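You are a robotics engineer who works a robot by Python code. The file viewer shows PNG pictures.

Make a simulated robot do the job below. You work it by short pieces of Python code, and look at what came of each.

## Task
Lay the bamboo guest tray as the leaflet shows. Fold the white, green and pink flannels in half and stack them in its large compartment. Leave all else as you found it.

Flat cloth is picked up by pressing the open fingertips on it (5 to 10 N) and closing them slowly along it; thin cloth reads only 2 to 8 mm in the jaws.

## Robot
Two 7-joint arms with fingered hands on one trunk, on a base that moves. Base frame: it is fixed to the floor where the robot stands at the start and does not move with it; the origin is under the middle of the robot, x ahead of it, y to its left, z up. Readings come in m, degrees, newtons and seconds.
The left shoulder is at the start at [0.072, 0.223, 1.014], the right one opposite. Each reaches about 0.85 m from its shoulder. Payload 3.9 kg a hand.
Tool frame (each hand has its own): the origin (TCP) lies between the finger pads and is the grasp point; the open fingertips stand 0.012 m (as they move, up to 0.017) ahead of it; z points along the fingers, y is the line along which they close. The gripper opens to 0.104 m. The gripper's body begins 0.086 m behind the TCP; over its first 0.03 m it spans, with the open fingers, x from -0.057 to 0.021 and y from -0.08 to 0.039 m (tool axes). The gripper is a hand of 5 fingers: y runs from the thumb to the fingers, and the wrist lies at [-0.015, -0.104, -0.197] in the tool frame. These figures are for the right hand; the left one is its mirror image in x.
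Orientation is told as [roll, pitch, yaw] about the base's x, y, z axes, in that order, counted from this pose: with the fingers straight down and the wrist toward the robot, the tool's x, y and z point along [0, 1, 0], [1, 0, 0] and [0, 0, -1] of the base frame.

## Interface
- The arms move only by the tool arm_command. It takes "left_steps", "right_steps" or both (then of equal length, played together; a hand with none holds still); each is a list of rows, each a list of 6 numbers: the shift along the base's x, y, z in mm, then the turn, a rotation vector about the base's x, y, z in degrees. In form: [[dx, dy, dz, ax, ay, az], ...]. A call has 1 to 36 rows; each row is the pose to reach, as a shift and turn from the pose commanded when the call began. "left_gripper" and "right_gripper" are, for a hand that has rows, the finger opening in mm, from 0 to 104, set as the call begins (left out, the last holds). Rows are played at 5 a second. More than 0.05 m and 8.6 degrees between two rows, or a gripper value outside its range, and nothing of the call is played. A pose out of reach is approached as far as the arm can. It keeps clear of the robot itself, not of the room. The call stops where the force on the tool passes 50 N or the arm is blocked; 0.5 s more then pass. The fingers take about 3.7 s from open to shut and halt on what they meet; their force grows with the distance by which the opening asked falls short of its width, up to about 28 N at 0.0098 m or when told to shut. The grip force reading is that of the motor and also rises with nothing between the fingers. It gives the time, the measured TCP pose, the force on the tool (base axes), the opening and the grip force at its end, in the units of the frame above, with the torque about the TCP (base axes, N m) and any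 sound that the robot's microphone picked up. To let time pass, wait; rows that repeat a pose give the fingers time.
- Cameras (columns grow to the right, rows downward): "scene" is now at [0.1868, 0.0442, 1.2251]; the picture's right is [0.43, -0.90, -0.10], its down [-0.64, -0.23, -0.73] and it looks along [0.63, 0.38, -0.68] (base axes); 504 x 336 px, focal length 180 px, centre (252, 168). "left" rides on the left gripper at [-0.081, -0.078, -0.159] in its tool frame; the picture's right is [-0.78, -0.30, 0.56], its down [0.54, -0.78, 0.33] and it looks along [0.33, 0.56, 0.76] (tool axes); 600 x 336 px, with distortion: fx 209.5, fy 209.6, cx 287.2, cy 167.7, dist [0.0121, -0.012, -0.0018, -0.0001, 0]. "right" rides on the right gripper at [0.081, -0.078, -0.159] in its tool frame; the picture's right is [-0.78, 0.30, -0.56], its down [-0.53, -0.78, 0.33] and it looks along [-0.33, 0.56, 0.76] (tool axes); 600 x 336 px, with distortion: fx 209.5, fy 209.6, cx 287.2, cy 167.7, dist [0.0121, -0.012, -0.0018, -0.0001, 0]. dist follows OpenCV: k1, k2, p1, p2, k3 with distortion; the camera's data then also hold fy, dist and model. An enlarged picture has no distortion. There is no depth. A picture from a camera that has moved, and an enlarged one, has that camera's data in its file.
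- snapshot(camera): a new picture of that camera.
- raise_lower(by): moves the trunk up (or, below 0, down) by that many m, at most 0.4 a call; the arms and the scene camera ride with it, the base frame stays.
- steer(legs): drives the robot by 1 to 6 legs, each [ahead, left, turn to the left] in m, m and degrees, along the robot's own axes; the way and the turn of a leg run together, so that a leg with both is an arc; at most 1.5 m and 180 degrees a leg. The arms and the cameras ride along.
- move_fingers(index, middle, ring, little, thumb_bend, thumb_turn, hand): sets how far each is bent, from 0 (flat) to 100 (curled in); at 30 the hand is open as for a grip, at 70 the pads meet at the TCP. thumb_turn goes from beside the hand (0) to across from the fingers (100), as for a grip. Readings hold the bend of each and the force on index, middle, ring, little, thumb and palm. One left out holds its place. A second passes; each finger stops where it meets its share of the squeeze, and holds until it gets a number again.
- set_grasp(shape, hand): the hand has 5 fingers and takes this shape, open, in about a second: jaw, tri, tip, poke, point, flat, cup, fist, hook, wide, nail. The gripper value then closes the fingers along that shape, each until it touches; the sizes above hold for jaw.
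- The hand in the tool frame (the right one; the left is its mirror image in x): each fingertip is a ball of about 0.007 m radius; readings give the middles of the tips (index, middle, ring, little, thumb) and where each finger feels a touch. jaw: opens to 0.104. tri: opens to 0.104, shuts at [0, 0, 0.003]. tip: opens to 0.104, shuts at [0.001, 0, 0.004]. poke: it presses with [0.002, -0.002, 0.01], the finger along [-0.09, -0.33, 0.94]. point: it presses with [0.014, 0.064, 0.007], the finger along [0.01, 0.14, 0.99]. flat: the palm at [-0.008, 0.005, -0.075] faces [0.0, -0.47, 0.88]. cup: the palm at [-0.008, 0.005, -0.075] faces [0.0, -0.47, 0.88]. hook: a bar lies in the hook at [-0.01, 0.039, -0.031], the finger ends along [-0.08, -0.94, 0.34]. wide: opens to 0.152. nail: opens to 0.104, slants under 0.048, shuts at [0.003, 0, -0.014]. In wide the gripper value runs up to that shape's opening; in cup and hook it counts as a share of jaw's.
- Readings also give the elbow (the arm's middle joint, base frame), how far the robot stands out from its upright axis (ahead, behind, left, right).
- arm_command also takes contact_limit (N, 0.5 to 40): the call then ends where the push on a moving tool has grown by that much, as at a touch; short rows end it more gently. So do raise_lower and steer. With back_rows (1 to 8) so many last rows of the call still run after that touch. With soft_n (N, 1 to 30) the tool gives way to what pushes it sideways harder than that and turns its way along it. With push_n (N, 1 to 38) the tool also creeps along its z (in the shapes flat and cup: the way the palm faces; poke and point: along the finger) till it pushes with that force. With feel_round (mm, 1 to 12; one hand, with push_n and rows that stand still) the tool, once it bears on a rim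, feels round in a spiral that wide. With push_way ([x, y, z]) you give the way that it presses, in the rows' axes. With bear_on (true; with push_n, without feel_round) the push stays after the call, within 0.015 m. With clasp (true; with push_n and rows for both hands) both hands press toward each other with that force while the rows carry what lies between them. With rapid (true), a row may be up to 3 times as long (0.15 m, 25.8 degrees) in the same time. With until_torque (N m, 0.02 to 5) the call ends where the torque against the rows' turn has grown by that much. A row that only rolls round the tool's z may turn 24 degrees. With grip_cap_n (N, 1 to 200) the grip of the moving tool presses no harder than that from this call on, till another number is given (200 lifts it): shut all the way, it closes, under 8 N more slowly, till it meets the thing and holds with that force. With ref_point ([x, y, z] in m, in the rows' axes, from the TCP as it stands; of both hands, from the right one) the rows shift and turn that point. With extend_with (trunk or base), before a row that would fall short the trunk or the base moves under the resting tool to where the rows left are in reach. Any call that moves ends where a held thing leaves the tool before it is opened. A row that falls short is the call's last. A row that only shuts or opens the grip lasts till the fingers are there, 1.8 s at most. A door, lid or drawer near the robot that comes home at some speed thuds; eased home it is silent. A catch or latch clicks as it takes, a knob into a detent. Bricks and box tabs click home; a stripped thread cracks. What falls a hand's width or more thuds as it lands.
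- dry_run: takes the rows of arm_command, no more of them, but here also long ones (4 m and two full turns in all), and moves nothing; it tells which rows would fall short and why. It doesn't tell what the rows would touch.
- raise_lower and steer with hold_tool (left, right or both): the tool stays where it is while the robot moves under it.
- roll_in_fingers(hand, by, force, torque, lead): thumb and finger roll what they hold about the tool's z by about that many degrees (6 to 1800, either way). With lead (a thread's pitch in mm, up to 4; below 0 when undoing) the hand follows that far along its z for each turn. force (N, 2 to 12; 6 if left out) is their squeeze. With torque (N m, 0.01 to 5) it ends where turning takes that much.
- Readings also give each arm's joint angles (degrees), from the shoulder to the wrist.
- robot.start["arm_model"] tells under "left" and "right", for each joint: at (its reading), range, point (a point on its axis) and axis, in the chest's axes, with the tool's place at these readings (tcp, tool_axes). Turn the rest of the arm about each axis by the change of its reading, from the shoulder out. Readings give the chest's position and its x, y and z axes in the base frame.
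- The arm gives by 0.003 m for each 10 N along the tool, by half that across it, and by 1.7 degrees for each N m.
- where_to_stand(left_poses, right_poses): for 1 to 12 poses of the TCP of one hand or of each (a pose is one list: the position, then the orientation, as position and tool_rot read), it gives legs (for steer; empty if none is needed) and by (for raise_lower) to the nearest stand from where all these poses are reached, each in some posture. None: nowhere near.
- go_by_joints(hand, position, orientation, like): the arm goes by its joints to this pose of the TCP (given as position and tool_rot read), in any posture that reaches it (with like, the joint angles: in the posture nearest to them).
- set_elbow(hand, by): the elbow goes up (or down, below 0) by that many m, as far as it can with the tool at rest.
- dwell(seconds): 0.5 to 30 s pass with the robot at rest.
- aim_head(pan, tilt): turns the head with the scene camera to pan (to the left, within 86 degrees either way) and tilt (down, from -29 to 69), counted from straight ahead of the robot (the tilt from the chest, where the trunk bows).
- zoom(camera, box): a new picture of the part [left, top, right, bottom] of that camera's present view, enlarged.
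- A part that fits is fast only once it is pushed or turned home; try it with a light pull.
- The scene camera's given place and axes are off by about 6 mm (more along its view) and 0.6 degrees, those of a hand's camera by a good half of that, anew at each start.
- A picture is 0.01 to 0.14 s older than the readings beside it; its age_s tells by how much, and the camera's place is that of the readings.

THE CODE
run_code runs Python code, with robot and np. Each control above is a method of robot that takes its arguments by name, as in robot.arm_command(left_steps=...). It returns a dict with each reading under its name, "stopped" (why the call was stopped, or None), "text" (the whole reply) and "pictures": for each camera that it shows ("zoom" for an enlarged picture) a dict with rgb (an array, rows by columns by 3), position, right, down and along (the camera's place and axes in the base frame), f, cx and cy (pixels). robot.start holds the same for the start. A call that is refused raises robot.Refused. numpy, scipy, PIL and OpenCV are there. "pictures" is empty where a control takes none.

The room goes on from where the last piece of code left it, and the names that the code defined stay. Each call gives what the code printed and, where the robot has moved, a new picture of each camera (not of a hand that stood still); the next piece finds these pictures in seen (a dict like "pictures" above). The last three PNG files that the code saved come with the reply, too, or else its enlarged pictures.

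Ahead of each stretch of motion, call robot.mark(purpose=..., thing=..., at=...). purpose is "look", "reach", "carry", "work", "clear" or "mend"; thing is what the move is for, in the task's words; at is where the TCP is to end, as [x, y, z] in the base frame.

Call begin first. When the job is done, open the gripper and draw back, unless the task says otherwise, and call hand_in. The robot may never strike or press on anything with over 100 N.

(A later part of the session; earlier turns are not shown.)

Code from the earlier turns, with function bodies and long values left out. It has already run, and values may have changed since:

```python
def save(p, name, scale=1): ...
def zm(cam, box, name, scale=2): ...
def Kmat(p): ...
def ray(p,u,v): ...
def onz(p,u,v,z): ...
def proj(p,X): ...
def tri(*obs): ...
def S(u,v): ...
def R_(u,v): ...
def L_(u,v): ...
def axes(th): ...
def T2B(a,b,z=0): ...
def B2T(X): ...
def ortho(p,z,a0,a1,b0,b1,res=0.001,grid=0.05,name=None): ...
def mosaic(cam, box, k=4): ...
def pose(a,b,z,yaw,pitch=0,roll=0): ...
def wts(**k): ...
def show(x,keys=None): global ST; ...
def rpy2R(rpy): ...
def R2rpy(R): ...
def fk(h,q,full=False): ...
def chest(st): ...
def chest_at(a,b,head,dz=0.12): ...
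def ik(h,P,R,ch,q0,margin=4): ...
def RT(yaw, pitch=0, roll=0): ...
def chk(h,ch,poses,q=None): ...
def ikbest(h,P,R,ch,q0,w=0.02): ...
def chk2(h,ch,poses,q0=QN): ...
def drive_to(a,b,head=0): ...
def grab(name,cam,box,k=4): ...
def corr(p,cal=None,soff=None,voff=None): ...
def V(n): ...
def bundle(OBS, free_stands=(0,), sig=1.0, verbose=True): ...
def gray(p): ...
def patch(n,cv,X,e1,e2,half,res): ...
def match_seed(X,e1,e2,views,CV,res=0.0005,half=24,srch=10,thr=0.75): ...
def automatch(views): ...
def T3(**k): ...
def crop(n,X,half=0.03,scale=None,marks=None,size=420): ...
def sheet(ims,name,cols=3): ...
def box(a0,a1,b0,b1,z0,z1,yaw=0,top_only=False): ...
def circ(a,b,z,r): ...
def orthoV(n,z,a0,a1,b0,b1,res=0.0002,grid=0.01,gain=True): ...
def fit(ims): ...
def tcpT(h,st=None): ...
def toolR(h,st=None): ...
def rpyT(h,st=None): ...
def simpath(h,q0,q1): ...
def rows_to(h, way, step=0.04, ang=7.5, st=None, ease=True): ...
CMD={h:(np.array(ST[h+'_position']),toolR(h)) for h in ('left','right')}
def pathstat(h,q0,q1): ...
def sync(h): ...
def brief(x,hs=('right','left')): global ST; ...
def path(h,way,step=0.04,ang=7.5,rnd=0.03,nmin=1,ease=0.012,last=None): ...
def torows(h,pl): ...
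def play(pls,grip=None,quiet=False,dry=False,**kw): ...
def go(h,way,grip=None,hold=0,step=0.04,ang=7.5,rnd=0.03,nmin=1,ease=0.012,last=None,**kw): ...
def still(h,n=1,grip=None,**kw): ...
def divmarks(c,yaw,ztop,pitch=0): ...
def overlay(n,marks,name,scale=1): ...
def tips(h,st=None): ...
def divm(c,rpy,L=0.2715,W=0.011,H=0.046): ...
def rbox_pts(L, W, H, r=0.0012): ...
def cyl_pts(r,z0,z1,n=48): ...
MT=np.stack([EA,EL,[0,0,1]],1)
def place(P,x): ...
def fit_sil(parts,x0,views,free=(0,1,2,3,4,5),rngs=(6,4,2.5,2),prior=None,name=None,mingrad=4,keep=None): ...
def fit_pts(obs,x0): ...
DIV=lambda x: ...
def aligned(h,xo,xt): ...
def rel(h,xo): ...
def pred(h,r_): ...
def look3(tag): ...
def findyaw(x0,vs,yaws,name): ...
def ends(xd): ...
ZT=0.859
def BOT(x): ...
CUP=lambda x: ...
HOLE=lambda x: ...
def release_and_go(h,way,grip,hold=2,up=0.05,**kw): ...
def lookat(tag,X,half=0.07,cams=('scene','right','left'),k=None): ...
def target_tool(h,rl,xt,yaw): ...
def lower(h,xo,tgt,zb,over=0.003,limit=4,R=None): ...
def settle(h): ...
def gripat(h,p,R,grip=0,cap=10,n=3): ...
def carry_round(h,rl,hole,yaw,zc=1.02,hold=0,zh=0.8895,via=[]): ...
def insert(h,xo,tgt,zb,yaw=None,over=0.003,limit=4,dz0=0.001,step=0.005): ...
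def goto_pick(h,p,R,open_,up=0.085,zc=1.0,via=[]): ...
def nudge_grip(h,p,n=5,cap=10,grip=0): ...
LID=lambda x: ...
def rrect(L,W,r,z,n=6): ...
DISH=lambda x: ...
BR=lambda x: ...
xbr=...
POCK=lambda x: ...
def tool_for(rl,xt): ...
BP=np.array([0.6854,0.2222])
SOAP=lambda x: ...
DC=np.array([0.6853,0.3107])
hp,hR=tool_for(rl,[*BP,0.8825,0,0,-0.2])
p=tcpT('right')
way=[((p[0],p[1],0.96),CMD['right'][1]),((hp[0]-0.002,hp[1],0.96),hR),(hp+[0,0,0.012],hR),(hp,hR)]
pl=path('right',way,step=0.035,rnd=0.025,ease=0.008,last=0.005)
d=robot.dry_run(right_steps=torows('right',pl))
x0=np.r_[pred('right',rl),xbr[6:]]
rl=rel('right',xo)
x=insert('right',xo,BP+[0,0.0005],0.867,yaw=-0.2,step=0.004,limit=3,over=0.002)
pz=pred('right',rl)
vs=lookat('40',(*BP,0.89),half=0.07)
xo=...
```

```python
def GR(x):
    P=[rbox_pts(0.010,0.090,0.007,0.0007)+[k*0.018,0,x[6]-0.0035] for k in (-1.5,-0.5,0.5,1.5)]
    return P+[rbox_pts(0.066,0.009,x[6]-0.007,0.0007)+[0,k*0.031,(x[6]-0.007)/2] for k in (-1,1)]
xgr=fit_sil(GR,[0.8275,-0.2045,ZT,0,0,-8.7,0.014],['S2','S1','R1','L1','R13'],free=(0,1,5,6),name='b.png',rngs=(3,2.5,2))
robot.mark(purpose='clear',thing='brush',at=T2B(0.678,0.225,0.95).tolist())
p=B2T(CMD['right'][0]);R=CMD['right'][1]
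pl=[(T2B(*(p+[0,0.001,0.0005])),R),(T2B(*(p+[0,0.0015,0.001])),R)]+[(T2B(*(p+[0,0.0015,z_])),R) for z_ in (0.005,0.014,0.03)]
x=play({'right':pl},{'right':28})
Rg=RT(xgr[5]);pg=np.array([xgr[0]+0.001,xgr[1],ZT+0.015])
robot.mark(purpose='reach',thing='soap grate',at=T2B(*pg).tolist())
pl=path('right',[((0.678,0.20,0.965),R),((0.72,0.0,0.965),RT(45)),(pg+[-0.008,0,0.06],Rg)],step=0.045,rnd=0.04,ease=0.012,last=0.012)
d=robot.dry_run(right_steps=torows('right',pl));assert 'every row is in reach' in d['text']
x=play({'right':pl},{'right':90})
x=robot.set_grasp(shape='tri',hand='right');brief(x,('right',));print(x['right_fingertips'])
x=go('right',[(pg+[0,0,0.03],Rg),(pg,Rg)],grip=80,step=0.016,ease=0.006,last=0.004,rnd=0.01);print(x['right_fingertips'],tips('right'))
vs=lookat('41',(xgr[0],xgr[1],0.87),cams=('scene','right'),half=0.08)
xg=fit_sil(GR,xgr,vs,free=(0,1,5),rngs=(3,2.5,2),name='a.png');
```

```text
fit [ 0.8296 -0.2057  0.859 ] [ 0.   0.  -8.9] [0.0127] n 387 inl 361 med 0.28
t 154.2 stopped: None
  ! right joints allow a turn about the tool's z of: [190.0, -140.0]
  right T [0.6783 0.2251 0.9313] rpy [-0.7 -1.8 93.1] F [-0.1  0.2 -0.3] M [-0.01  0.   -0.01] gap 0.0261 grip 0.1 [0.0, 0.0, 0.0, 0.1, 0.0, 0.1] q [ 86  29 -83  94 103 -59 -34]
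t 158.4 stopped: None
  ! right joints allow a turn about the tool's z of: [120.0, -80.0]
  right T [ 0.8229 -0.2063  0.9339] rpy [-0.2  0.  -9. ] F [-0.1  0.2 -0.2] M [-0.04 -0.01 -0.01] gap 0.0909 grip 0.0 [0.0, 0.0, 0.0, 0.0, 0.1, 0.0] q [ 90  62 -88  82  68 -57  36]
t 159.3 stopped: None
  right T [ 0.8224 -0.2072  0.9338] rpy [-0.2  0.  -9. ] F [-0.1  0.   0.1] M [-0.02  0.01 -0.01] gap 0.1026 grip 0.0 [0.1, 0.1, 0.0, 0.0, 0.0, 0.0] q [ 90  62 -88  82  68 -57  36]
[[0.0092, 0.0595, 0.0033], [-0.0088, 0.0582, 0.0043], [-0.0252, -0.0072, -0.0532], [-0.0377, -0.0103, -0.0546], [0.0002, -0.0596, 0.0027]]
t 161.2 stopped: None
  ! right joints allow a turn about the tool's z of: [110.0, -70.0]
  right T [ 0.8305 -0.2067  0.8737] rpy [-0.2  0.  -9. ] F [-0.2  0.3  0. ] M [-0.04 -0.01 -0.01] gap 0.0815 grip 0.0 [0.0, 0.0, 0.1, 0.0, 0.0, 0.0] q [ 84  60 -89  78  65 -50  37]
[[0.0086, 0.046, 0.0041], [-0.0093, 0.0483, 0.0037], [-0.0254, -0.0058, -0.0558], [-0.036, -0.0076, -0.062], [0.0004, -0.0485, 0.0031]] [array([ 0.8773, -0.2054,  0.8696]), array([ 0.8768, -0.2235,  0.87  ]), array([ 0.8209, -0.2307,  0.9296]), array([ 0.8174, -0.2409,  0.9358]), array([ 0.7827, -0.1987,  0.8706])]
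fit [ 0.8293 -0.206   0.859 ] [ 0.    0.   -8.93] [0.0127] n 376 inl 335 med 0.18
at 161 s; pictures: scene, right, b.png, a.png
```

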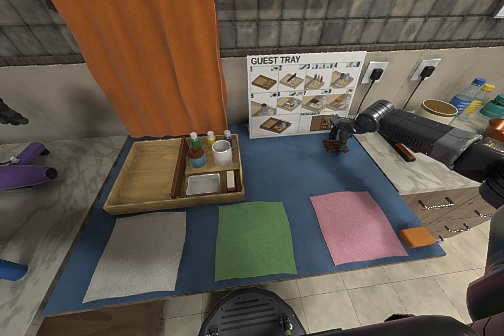

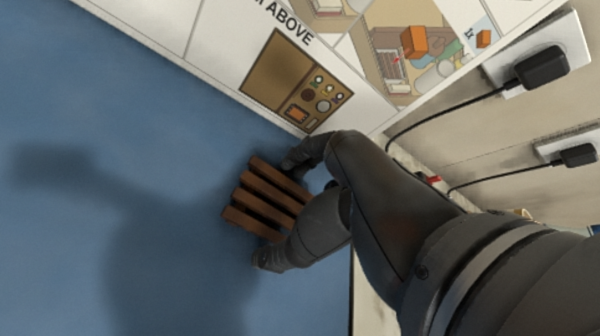

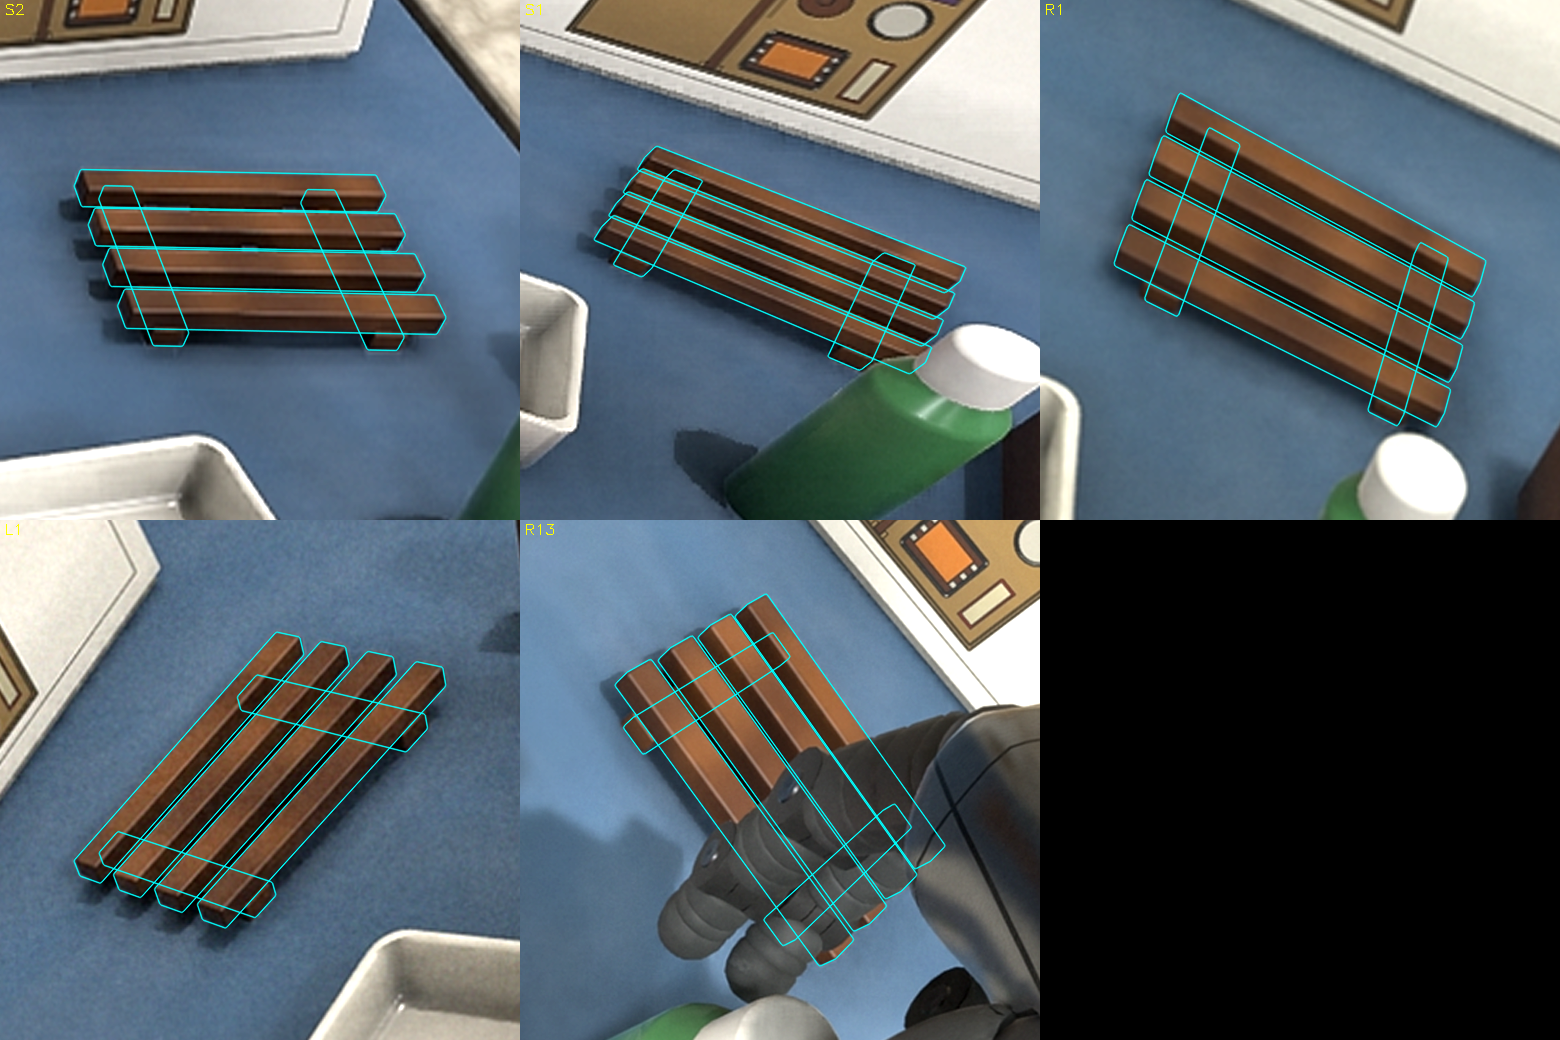

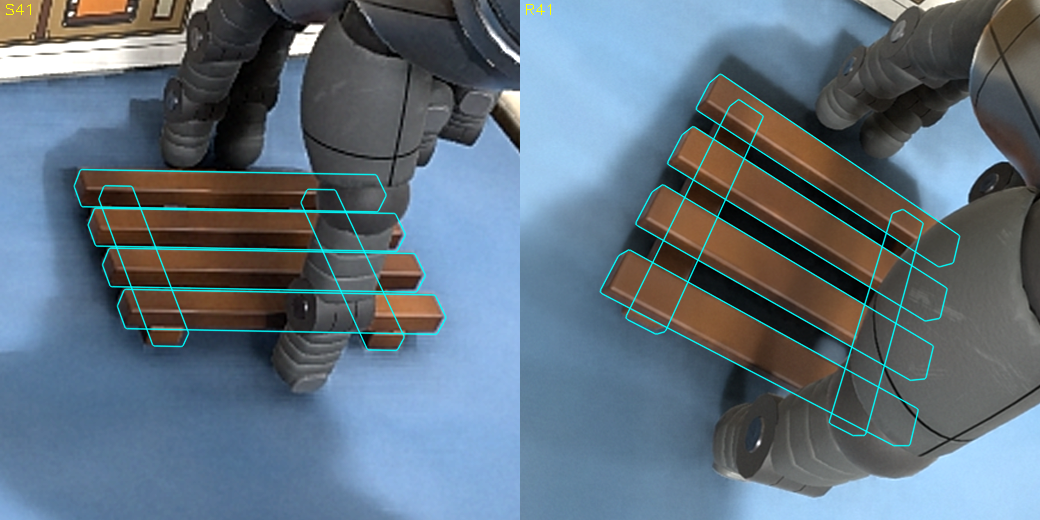

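```python
robot.mark(purpose='carry',thing='soap grate',at=T2B(0.686,0.311,0.902).tolist())
x=nudge_grip('right',(0.8305,-0.2062,0.8724),n=6,cap=9);print(x['right_fingertips'],tips('right'))
vs=lookat('42',(xgr[0],xgr[1],0.87),cams=('scene','right'),half=0.08)
xo=fit_sil(GR,xg,vs,rngs=(6,4,2.5,2),name='a.png',prior=[.002,.002,.001,1,1,2,1]);rl=rel('right',xo)
```

```text
t 162.9 stopped: None
  ! right joints allow a turn about the tool's z of: [110.0, -70.0]
  right T [ 0.8309 -0.2066  0.8724] rpy [-0.2  0.  -9. ] F [-0.1 -0.   0. ] M [ 0.01 -0.02  0.01] gap 0.0585 grip 8.8 [4.8, 4.2, 0.0, 0.1, 8.8, 0.0] q [ 83  60 -89  78  65 -50  37]
[[0.0088, 0.0353, 0.0044], [-0.0083, 0.0352, 0.0037], [-0.0251, -0.0076, -0.0598], [-0.0359, -0.0072, -0.0663], [0.0004, -0.0388, 0.0031]] [array([ 0.8671, -0.2035,  0.868 ]), array([ 0.8644, -0.2204,  0.8687]), array([ 0.8195, -0.23  ,  0.9323]), array([ 0.8182, -0.2407,  0.9388]), array([ 0.7926, -0.2002,  0.8693])]
fit [ 0.8289 -0.2058  0.8592] [ 0.55 -0.   -8.82] [0.0127] n 370 inl 339 med 0.15
at 163 s; pictures: scene, right, a.png
```

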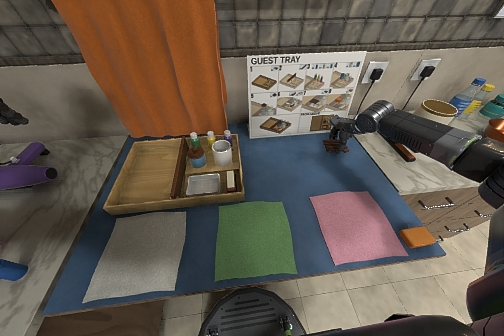

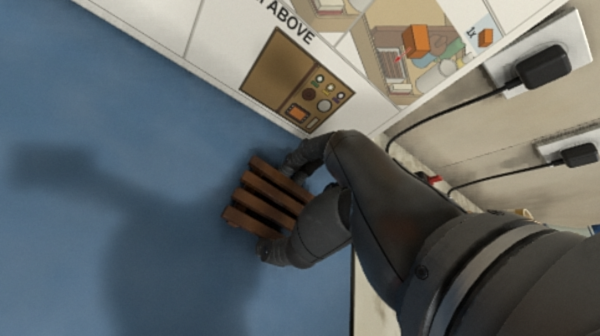

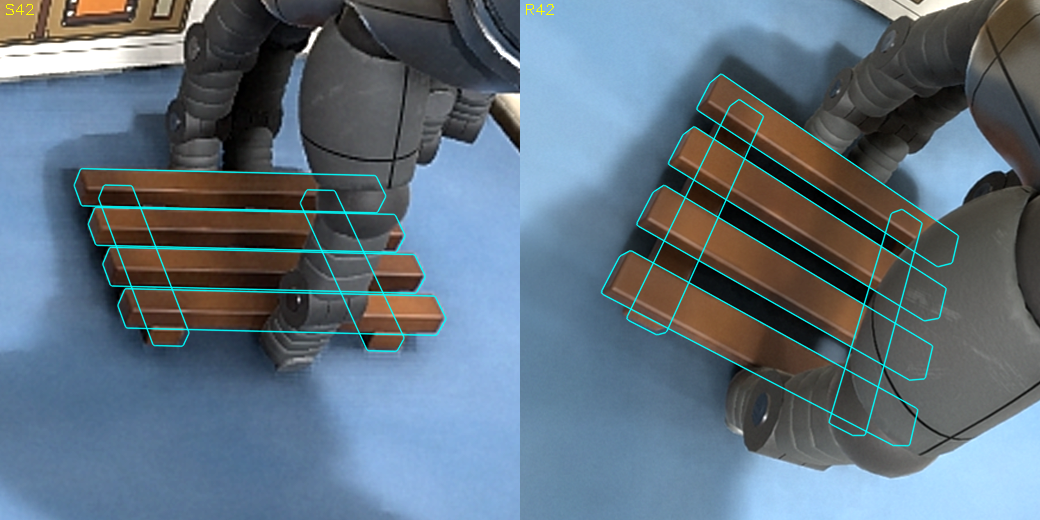

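```python
hp,hR=tool_for(rl,[*DC,0.897,0,0,-0.2]);print(hp,R2rpy(MT.T@hR));p=tcpT('right')
way=[((p[0]-0.005,p[1],0.93),CMD['right'][1]),((hp[0]-0.008,0.08,0.955),hR),((hp[0]-0.004,hp[1],0.955),hR),(hp+[0,0,0.012],hR),(hp,hR)]
pl=path('right',way,step=0.04,rnd=0.025,ease=0.008,last=0.006)
d=robot.dry_run(right_steps=torows('right',pl));assert 'every row is in reach' in d['text']
x=play({'right':pl});print(x['right_fingertips'])
vs=lookat('43',(*DC,0.90),half=0.08);x0=np.r_[pred('right',rl),xgr[6:]];print(x0)
xo=fit_sil(GR,x0,vs,name='a.png',rngs=(5,3,2.5,2),prior=[.002,.002,.002,2,2,2,1]);print(tips('right'))
```

```text
[0.6874 0.3103 0.9102] [-0.7453 -0.0011 -0.3755]
t 165.1 stopped: stopped in row 9 (right hand): the held thing left the tool; the commanded pose is now the measured one
  ! right joints allow a turn about the tool's z of: [140.0, -210.0]
  ! stopped in row 9 (right hand): the held thing left the tool; the commanded pose is now the measured one
  right T [ 0.734  -0.0274  0.9457] rpy [-0.6 -0.4 -3.8] F [0.  0.1 0. ] M [-0.01  0.    0.  ] gap 0.0331 grip 0.0 [0.0, 0.0, 0.0, 0.1, 0.0, 0.0] q [ 92  58 -89 115  55 -73  66]
[[0.0076, 0.023, 0.0043], [-0.0083, 0.0244, 0.0045], [-0.0254, -0.0072, -0.0562], [-0.0353, -0.0085, -0.0622], [0.0001, -0.0243, 0.0029]]
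[ 0.732  -0.0269  0.9325  0.1441 -0.3994 -3.6245  0.0127]
fit [ 0.732  -0.0269  0.9325] [ 0.14 -0.4  -3.62] [0.0127] n 6 inl 6 med 0.00
code29:56: RuntimeWarning: Mean of empty slice.
  im=cv2.warpAffine(VIEWS[n]['rgb'],M,(size,size),flags=cv2.INTER_CUBIC);im=np.clip(im.astype(float)*(110/max(im[im.sum(2)>0].mean(),30)),0,255).astype(np.uint8)
numpy/_core/_methods.py:144: RuntimeWarning: invalid value encountered in scalar divide
  ret = ret.dtype.type(ret / rcount)
code29:56: RuntimeWarning: invalid value encountered in cast
  im=cv2.warpAffine(VIEWS[n]['rgb'],M,(size,size),flags=cv2.INTER_CUBIC);im=np.clip(im.astype(float)*(110/max(im[im.sum(2)>0].mean(),30)),0,255).astype(np.uint8)
[array([ 0.7575, -0.0214,  0.9415]), array([ 0.7578, -0.0374,  0.9415]), array([ 0.7248, -0.0517,  1.0021]), array([ 0.7228, -0.0614,  1.0082]), array([ 0.7098, -0.0257,  0.9426])]
at 166 s; pictures: scene, right, a.png
```

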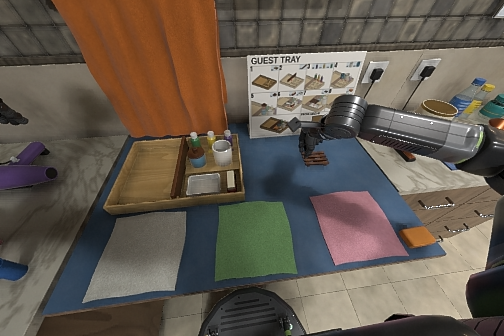

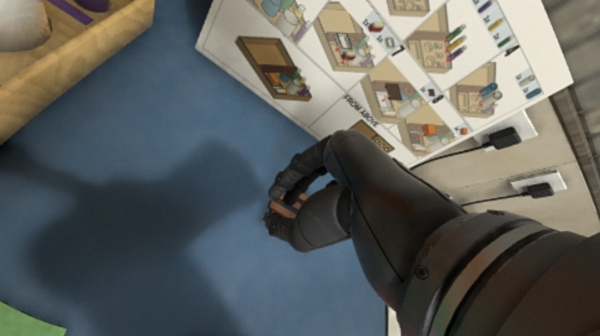

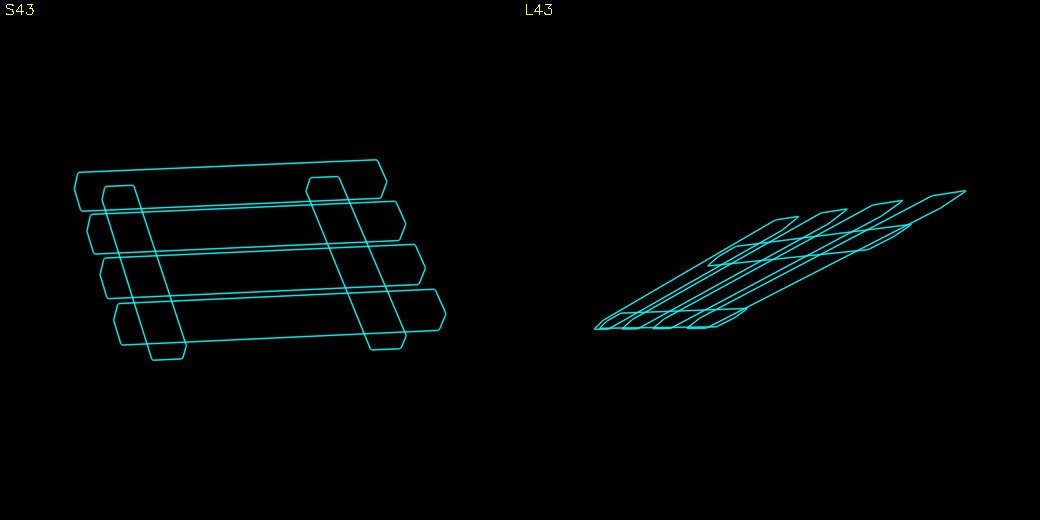

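```python
sync('right')
vs=lookat('44',(0.76,-0.09,0.865),half=0.10)
print(vs)
sheet([crop(n,(0.76,-0.09,0.865),0.09,size=640) for n in vs],'a.png',len(vs))
sheet(fit([orthoV(n,0.8717,0.68,0.84,-0.17,-0.01,0.00025) for n in vs]),'b.png',len(vs))
```

```text
['S44', 'R44']
at 166 s; pictures: a.png, b.png
```

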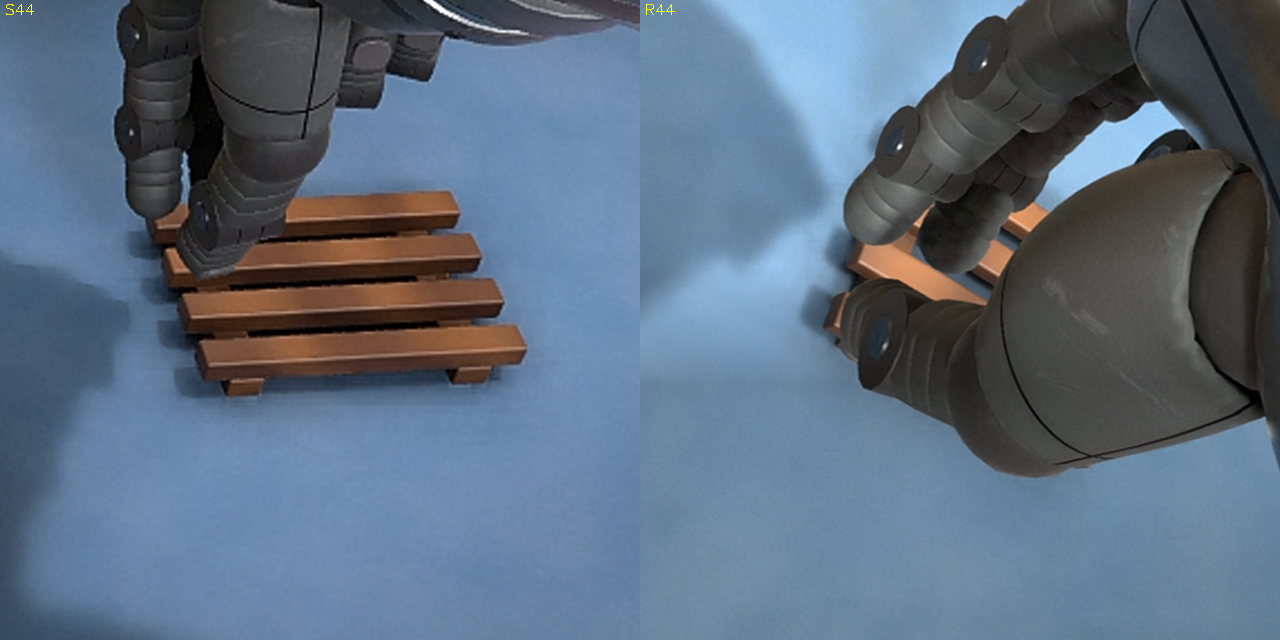

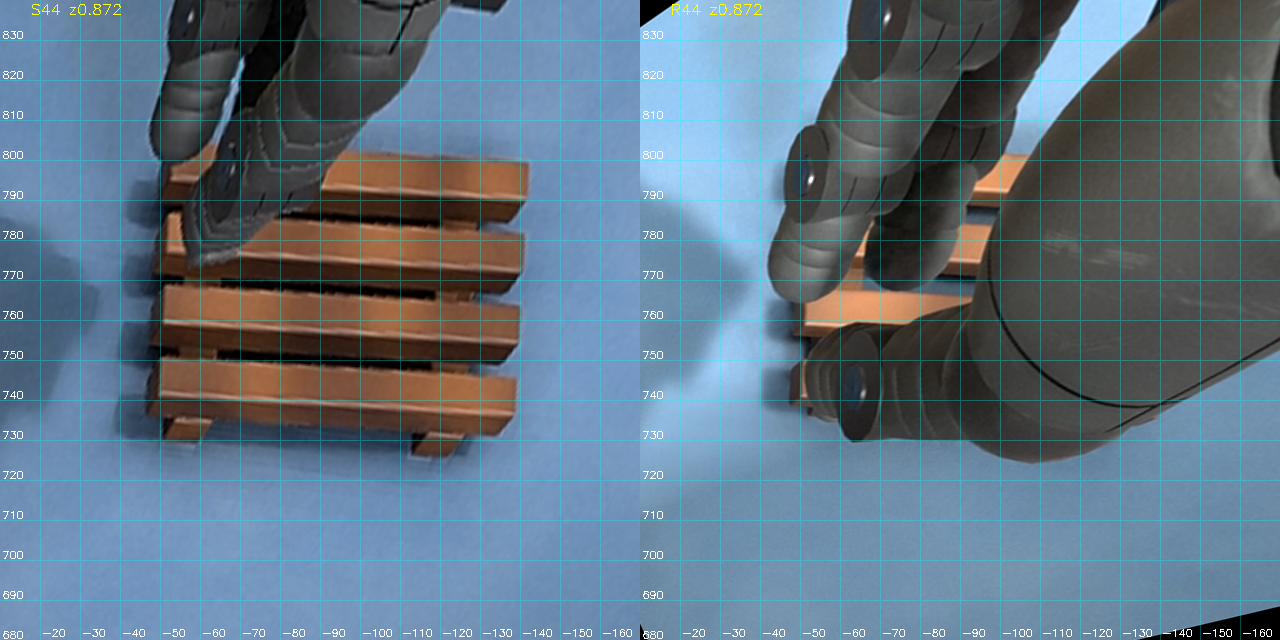

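```python
xg=fit_sil(GR,[0.7705,-0.096,ZT,0,0,-3.3,0.0127],['S44'],free=(0,1,5),rngs=(4,3,2.5,2))
Rg=RT(xg[5],-0.7);pg=np.array([xg[0]+0.0015,xg[1],0.8712])
robot.mark(purpose='mend',thing='soap grate',at=T2B(*pg).tolist())
x=go('right',[(pg+[0,0,0.045],Rg),(pg,Rg)],grip=80,step=0.016,ease=0.006,last=0.004,rnd=0.02);print(x['right_fingertips'],tips('right'))
vs=lookat('45',(xg[0],xg[1],0.87),cams=('scene','right'),half=0.08)
xg=fit_sil(GR,xg,vs,free=(0,1,5),rngs=(3,2.5,2),name='a.png');
```

```text
fit [ 0.7708 -0.0961  0.859 ] [ 0.    0.   -3.45] [0.0127] n 71 inl 63 med 0.23
t 168.8 stopped: None
  ! right joints allow a turn about the tool's z of: [150.0, -150.0]
  right T [ 0.7724 -0.0967  0.8715] rpy [-0.1 -0.6 -3.3] F [-0.2  0.2  1. ] M [-0.03 -0.01  0.01] gap 0.0827 grip 6.3 [0.0, 0.9, 0.1, 0.0, 0.1, 0.0] q [ 84  61 -92 102  52 -56  56]
[[0.0099, 0.0474, 0.0037], [-0.0079, 0.0468, 0.0045], [-0.0254, -0.0072, -0.0562], [-0.0353, -0.0085, -0.0622], [0.0001, -0.0473, 0.0026]] [array([ 0.8204, -0.0895,  0.8683]), array([ 0.8188, -0.1073,  0.8675]), array([ 0.7632, -0.1215,  0.9277]), array([ 0.7613, -0.1313,  0.9337]), array([ 0.7253, -0.0939,  0.8684])]
fit [ 0.7702 -0.0963  0.859 ] [ 0.    0.   -3.29] [0.0127] n 370 inl 345 med 0.20
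at 169 s; pictures: scene, right, a.png
```

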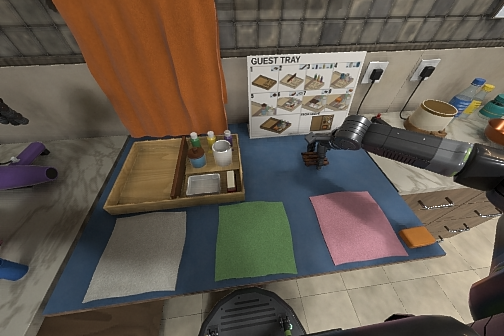

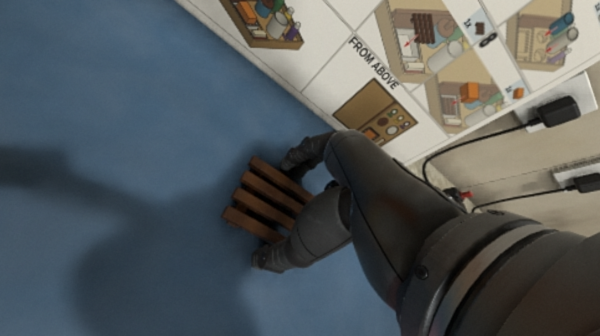

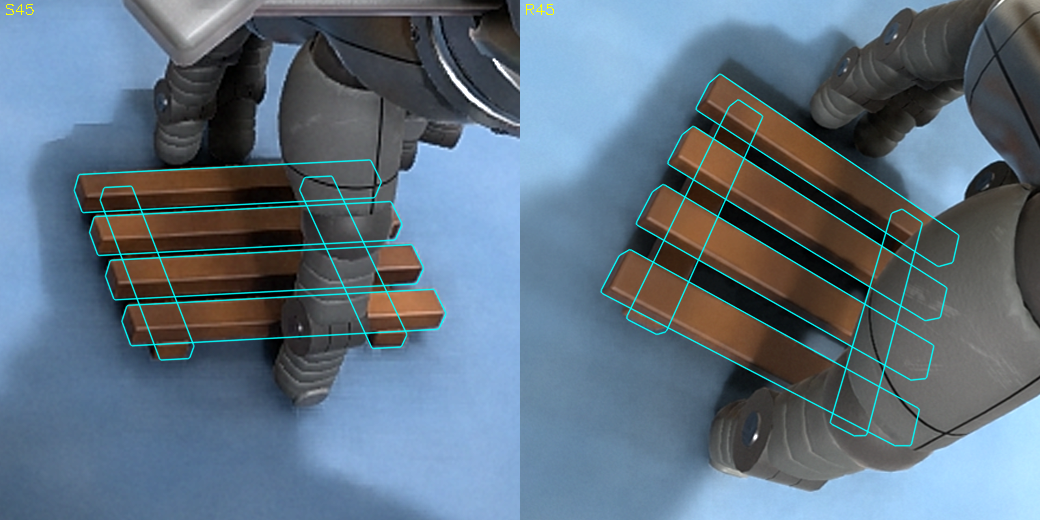

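```python
x=nudge_grip('right',(0.7718,-0.0965,0.8717),n=6,cap=9);print(x['right_fingertips'],tips('right'))
vs=lookat('46',(xg[0],xg[1],0.87),cams=('scene','right'),half=0.08)
xo=fit_sil(GR,xg,vs,rngs=(6,4,2.5,2),prior=[.002,.002,.001,1,1,2,1]);rl=rel('right',xo);print(rl[0])
p=B2T(CMD['right'][0]);x=go('right',[(p+[0,0,0.015],CMD['right'][1])],step=0.006,ease=0.003,hold=2);print(x['right_fingertips'])
vs=lookat('47',(xg[0],xg[1],0.885),cams=('scene','right'),half=0.08);x0=np.r_[pred('right',rl),xgr[6:]];print(x0)
xo=fit_sil(GR,x0,vs,rngs=(8,6,4,2.5,2),name='a.png');rl=rel('right',xo);print(rl[0])
```

```text
t 169.6 stopped: stopped in row 3 (right hand): the held thing left the tool; the commanded pose is now the measured one
  ! right joints allow a turn about the tool's z of: [150.0, -150.0]
  ! stopped in row 3 (right hand): the held thing left the tool; the commanded pose is now the measured one
  right T [ 0.7708 -0.0967  0.8722] rpy [-0.  -0.4 -3.2] F [-0.5  0.   1.6] M [-0.01  0.08  0.02] gap 0.0644 grip 9.1 [1.9, 2.6, 0.1, 0.1, 6.0, 0.0] q [ 84  61 -92 102  53 -56  56]
[[0.0104, 0.0382, 0.0051], [-0.0084, 0.0383, 0.0037], [-0.0254, -0.0076, -0.0624], [-0.0354, -0.0083, -0.067], [0.0009, -0.0375, 0.0037]] [array([ 0.8095, -0.0884,  0.8674]), array([ 0.8086, -0.1072,  0.8688]), array([ 0.7613, -0.1216,  0.9345]), array([ 0.7601, -0.1315,  0.9391]), array([ 0.7334, -0.0937,  0.8682])]
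fit [ 0.7717 -0.0961  0.8591] [ 0.31 -0.05 -3.28] [0.0127] n 378 inl 346 med 0.18
[0.0006 0.0008 0.0131]
t 170.9 stopped: None
  ! right joints allow a turn about the tool's z of: [150.0, -150.0]
  right T [ 0.7708 -0.0965  0.8868] rpy [-0.1 -0.3 -3.2] F [-0.1  0.  -0.6] M [-0.   -0.03  0.  ] gap 0.0608 grip 8.8 [3.6, 4.2, 0.0, 0.0, 7.6, 0.0] q [ 85  62 -91 103  54 -58  55]
[[0.008, 0.0371, 0.0046], [-0.0089, 0.0371, 0.0042], [-0.0255, -0.0043, -0.0659], [-0.037, -0.0065, -0.0705], [0.0002, -0.0374, 0.0027]]
[ 0.7717 -0.0959  0.8737  0.2114  0.0531 -3.2855  0.0127]
fit [ 0.7713 -0.0963  0.8737] [ 2.23 -0.62 -3.53] [0.0127] n 377 inl 326 med 0.30
[0.0002 0.0004 0.0131]
at 171 s; pictures: scene, right, a.png
```

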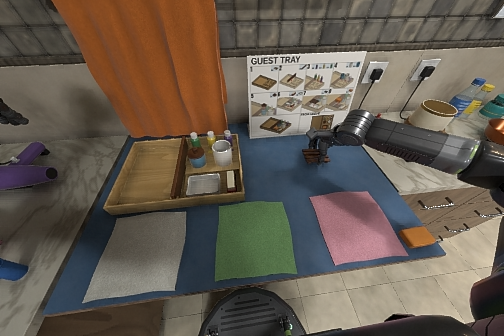

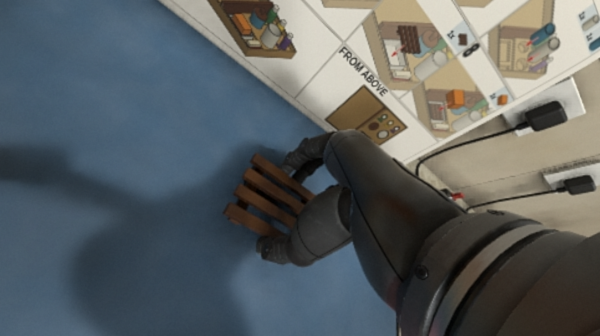

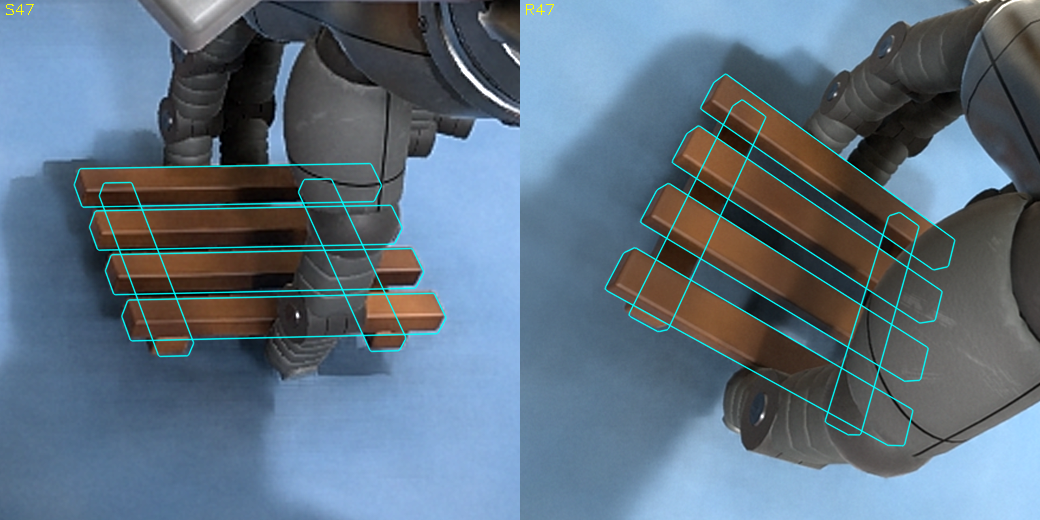

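```python
x=robot.dwell(seconds=1.5);brief(x,('right',));print(x['right_fingertips'])
vs=lookat('48',(xg[0],xg[1],0.885),cams=('scene','right'),half=0.08)
xo2=fit_sil(GR,xo,vs,rngs=(8,6,4,2.5,2));print(rel('right',xo2)[0])
tp_=tips('right');print(tp_)
sheet([crop('R48',tp_[0],0.022,size=520,marks=[[t] for t in tp_]),crop('R48',tp_[4],0.022,size=520,marks=[[t] for t in tp_]),crop('S48',tp_[4],0.03,size=520,marks=[[t] for t in tp_])],'a.png')
```

```text
t 172.4 stopped: None
  right T [ 0.7708 -0.0966  0.8866] rpy [-0.1 -0.3 -3.2] F [-0.   0.1 -0.5] M [-0.02 -0.01 -0.01] gap 0.0608 grip 8.7 [3.4, 5.0, 0.1, 0.0, 8.4, 0.0] q [ 85  62 -91 103  54 -58  55]
[[0.0088, 0.0367, 0.0041], [-0.0079, 0.0375, 0.0043], [-0.0255, -0.0043, -0.0659], [-0.037, -0.0065, -0.0705], [-0.0007, -0.0379, 0.0027]]
fit [ 0.7711 -0.0966  0.874 ] [ 1.82 -0.4  -2.15] [0.0127] n 373 inl 335 med 0.30
[0.0001 0.0002 0.0126]
[array([ 0.808 , -0.0899,  0.8827]), array([ 0.8079, -0.1066,  0.8825]), array([ 0.7648, -0.1217,  0.9525]), array([ 0.7619, -0.133 ,  0.9571]), array([ 0.733 , -0.0952,  0.8837])]
at 172 s; pictures: scene, a.png
```

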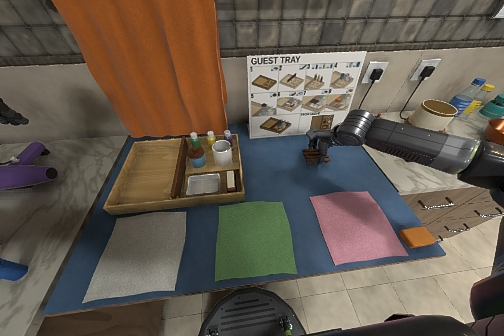

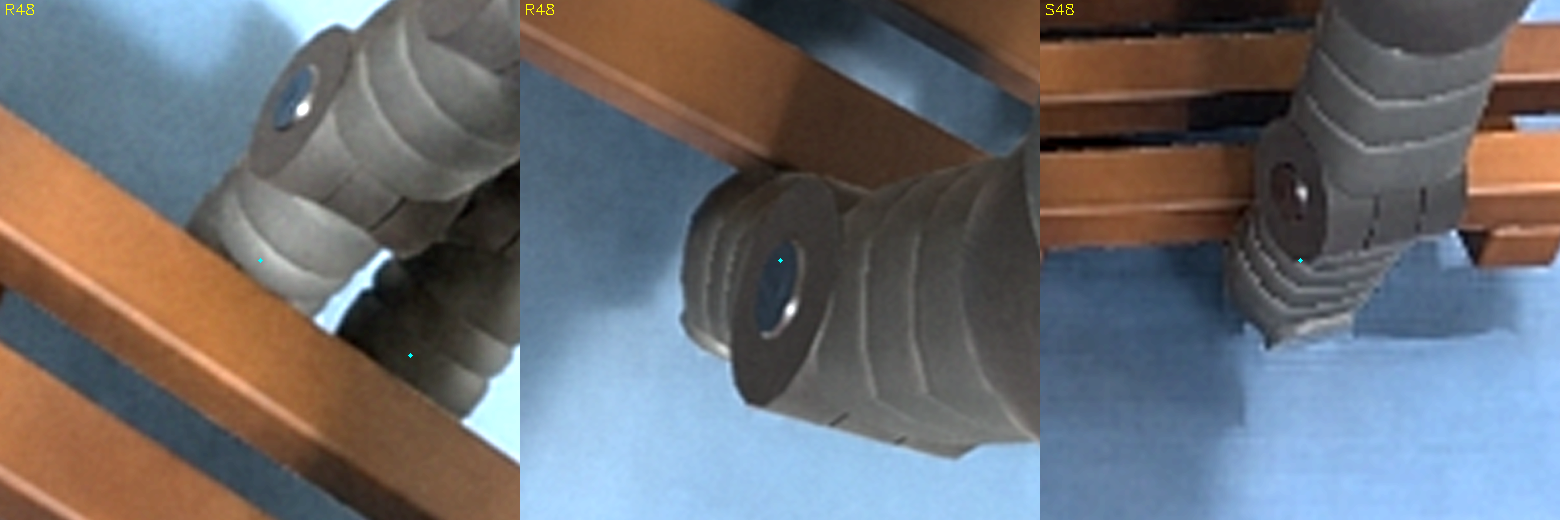

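```python
xo=xo2;rl=rel('right',xo)
robot.mark(purpose='carry',thing='soap grate',at=T2B(0.686,0.311,0.902).tolist())
hp,hR=tool_for(rl,[*DC,0.897,0,0,-0.2]);print(hp,R2rpy(MT.T@hR));p=tcpT('right')
way=[((hp[0]+0.01,0.02,0.895),hR),((hp[0]-0.004,0.11,0.934),hR),((hp[0]-0.002,hp[1],0.934),hR),(hp,hR)]
pl=path('right',way,step=0.028,rnd=0.012,ease=0.006,last=0.005)
print(np.array([B2T(q) for q,_ in pl]).round(3))
d=robot.dry_run(right_steps=torows('right',pl));assert 'every row is in reach' in d['text']
x=play({'right':pl},grip_cap_n=4);print(x['right_fingertips'])
vs=lookat('49',(*DC,0.90),half=0.08);x0=np.r_[pred('right',rl),xgr[6:]];print(x0)
xo=fit_sil(GR,x0,vs,name='a.png',rngs=(6,4,3,2.5,2),prior=[.002,.002,.002,2,2,2,1]);print(tips('right'))
```

```text
[0.6852 0.3111 0.9096] [-1.9231  0.0626 -1.2498]
[[ 0.768 -0.092  0.888]
 [ 0.761 -0.082  0.888]
 [ 0.752 -0.067  0.889]
 [ 0.739 -0.047  0.891]
 [ 0.724 -0.024  0.892]
 [ 0.709 -0.001  0.894]
 [ 0.696  0.022  0.897]
 [ 0.691  0.047  0.907]
 [ 0.687  0.072  0.918]
 [ 0.683  0.097  0.929]
 [ 0.681  0.124  0.934]
 [ 0.682  0.151  0.934]
 [ 0.682  0.179  0.934]
 [ 0.682  0.207  0.934]
 [ 0.682  0.234  0.934]
 [ 0.683  0.262  0.934]
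 [ 0.683  0.286  0.934]
 [ 0.683  0.305  0.933]
 [ 0.684  0.311  0.924]
 [ 0.685  0.311  0.914]
 [ 0.685  0.311  0.91 ]]
t 177.2 stopped: None
  ! right joints allow a turn about the tool's z of: [80.0, -170.0]
  right T [0.6862 0.312  0.909 ] rpy [-2.   0.1 -1.5] F [-0.1 -0.2 -0.3] M [ 0.03 -0.01  0.03] gap 0.0612 grip 3.9 [1.5, 2.1, 0.1, 0.0, 3.6, 0.0] q [ 87   2 -91  95  47 -94  93]
[[0.0077, 0.037, 0.0041], [-0.0097, 0.0373, 0.0039], [-0.025, -0.0055, -0.0627], [-0.0362, -0.0074, -0.068], [0.0002, -0.0376, 0.0036]]
[ 0.6863  0.3117  0.8964 -0.0762  0.0388 -0.4501  0.0127]
fit [0.6852 0.3122 0.8973] [ 0.08  1.15 -1.73] [0.0127] n 811 inl 616 med 0.46
[array([0.7233, 0.3186, 0.9046]), array([0.7232, 0.3012, 0.9054]), array([0.6802, 0.2894, 0.9725]), array([0.678 , 0.2784, 0.9782]), array([0.6486, 0.3131, 0.9055])]
at 177 s; pictures: scene, right, a.png
```

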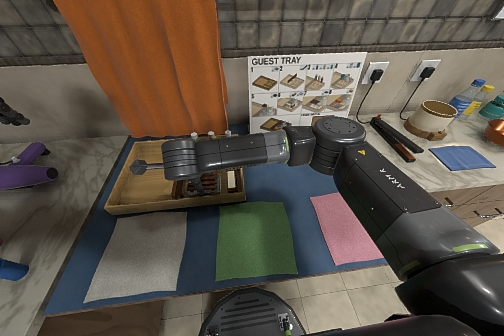

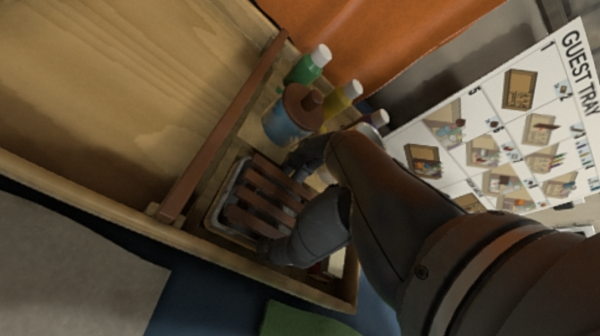

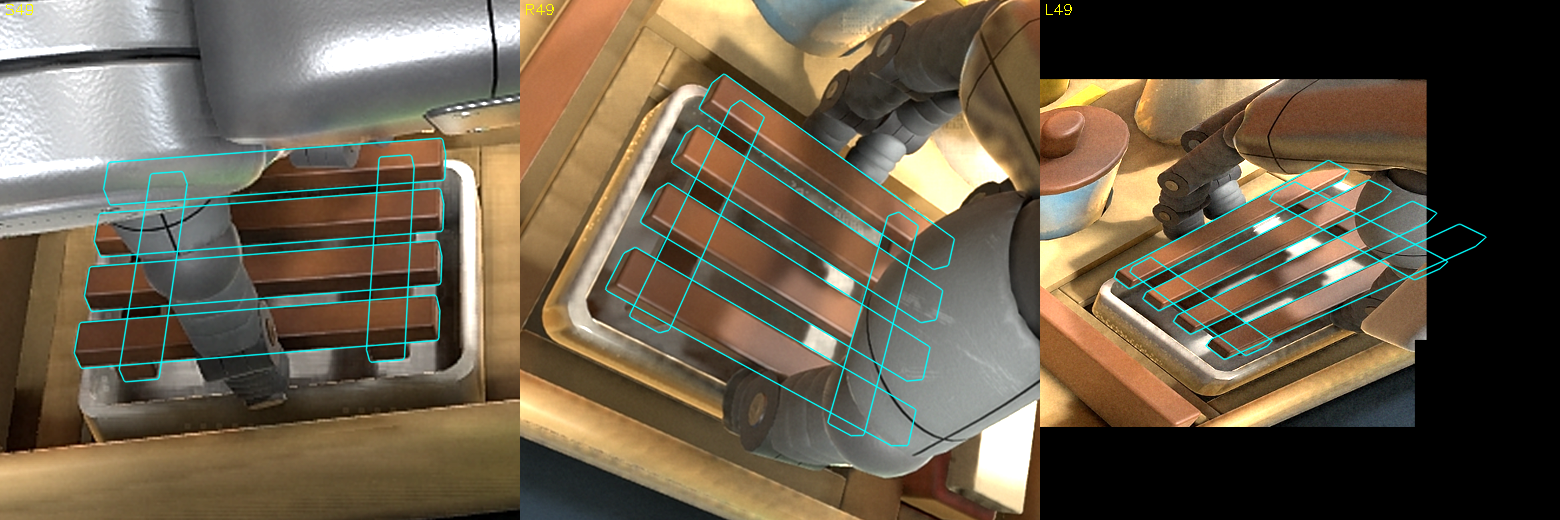

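```python
rl=rel('right',xo)
x=insert('right',xo,DC,0.891,yaw=-0.1,step=0.003,limit=2,over=0.002);pz=pred('right',rl);print(pz,tips('right'))
vs=lookat('50',(*DC,0.895),half=0.08)
xo=fit_sil(GR,np.r_[pz,xgr[6:]],vs,name='a.png',rngs=(4,3,2.5,2),prior=[.002,.002,.002,2,2,2,1],keep=lambda n,k,P:k<4)
sheet(fit([orthoV(n,0.8915,0.635,0.735,0.25,0.375,0.00022) for n in vs]),'b.png',3)
```

```text
t 178.9 stopped: stopped in row 6 (right hand): the force on the tool changed by as much as was asked; the commanded pose now lies on the row's line, as far along as the tool got
  ! right joints allow a turn about the tool's z of: [80.0, -170.0]
  ! stopped in row 6 (right hand): the force on the tool changed by as much as was asked; the commanded pose now lies on the row's line, as far along as the tool got
  right T [0.6857 0.3102 0.9049] rpy [-2.2 -0.8  0.1] F [-0.2 -0.   1.3] M [-0.03  0.   -0.01] gap 0.0612 grip 3.5 [1.4, 3.0, 0.0, 0.1, 4.4, 0.0] q [ 88   2 -92  96  46 -93  93]
[ 0.685   0.3103  0.8932 -0.1124  0.2535 -0.1363] [array([0.7228, 0.3178, 0.901 ]), array([0.7231, 0.3004, 0.9019]), array([0.6794, 0.2876, 0.9684]), array([0.6774, 0.2766, 0.9741]), array([0.6482, 0.3101, 0.9008])]
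fit [0.6848 0.3102 0.8932] [-0.21  0.07 -0.06] [0.0127] n 761 inl 602 med 0.40
at 179 s; pictures: scene, right, a.png, b.png
```

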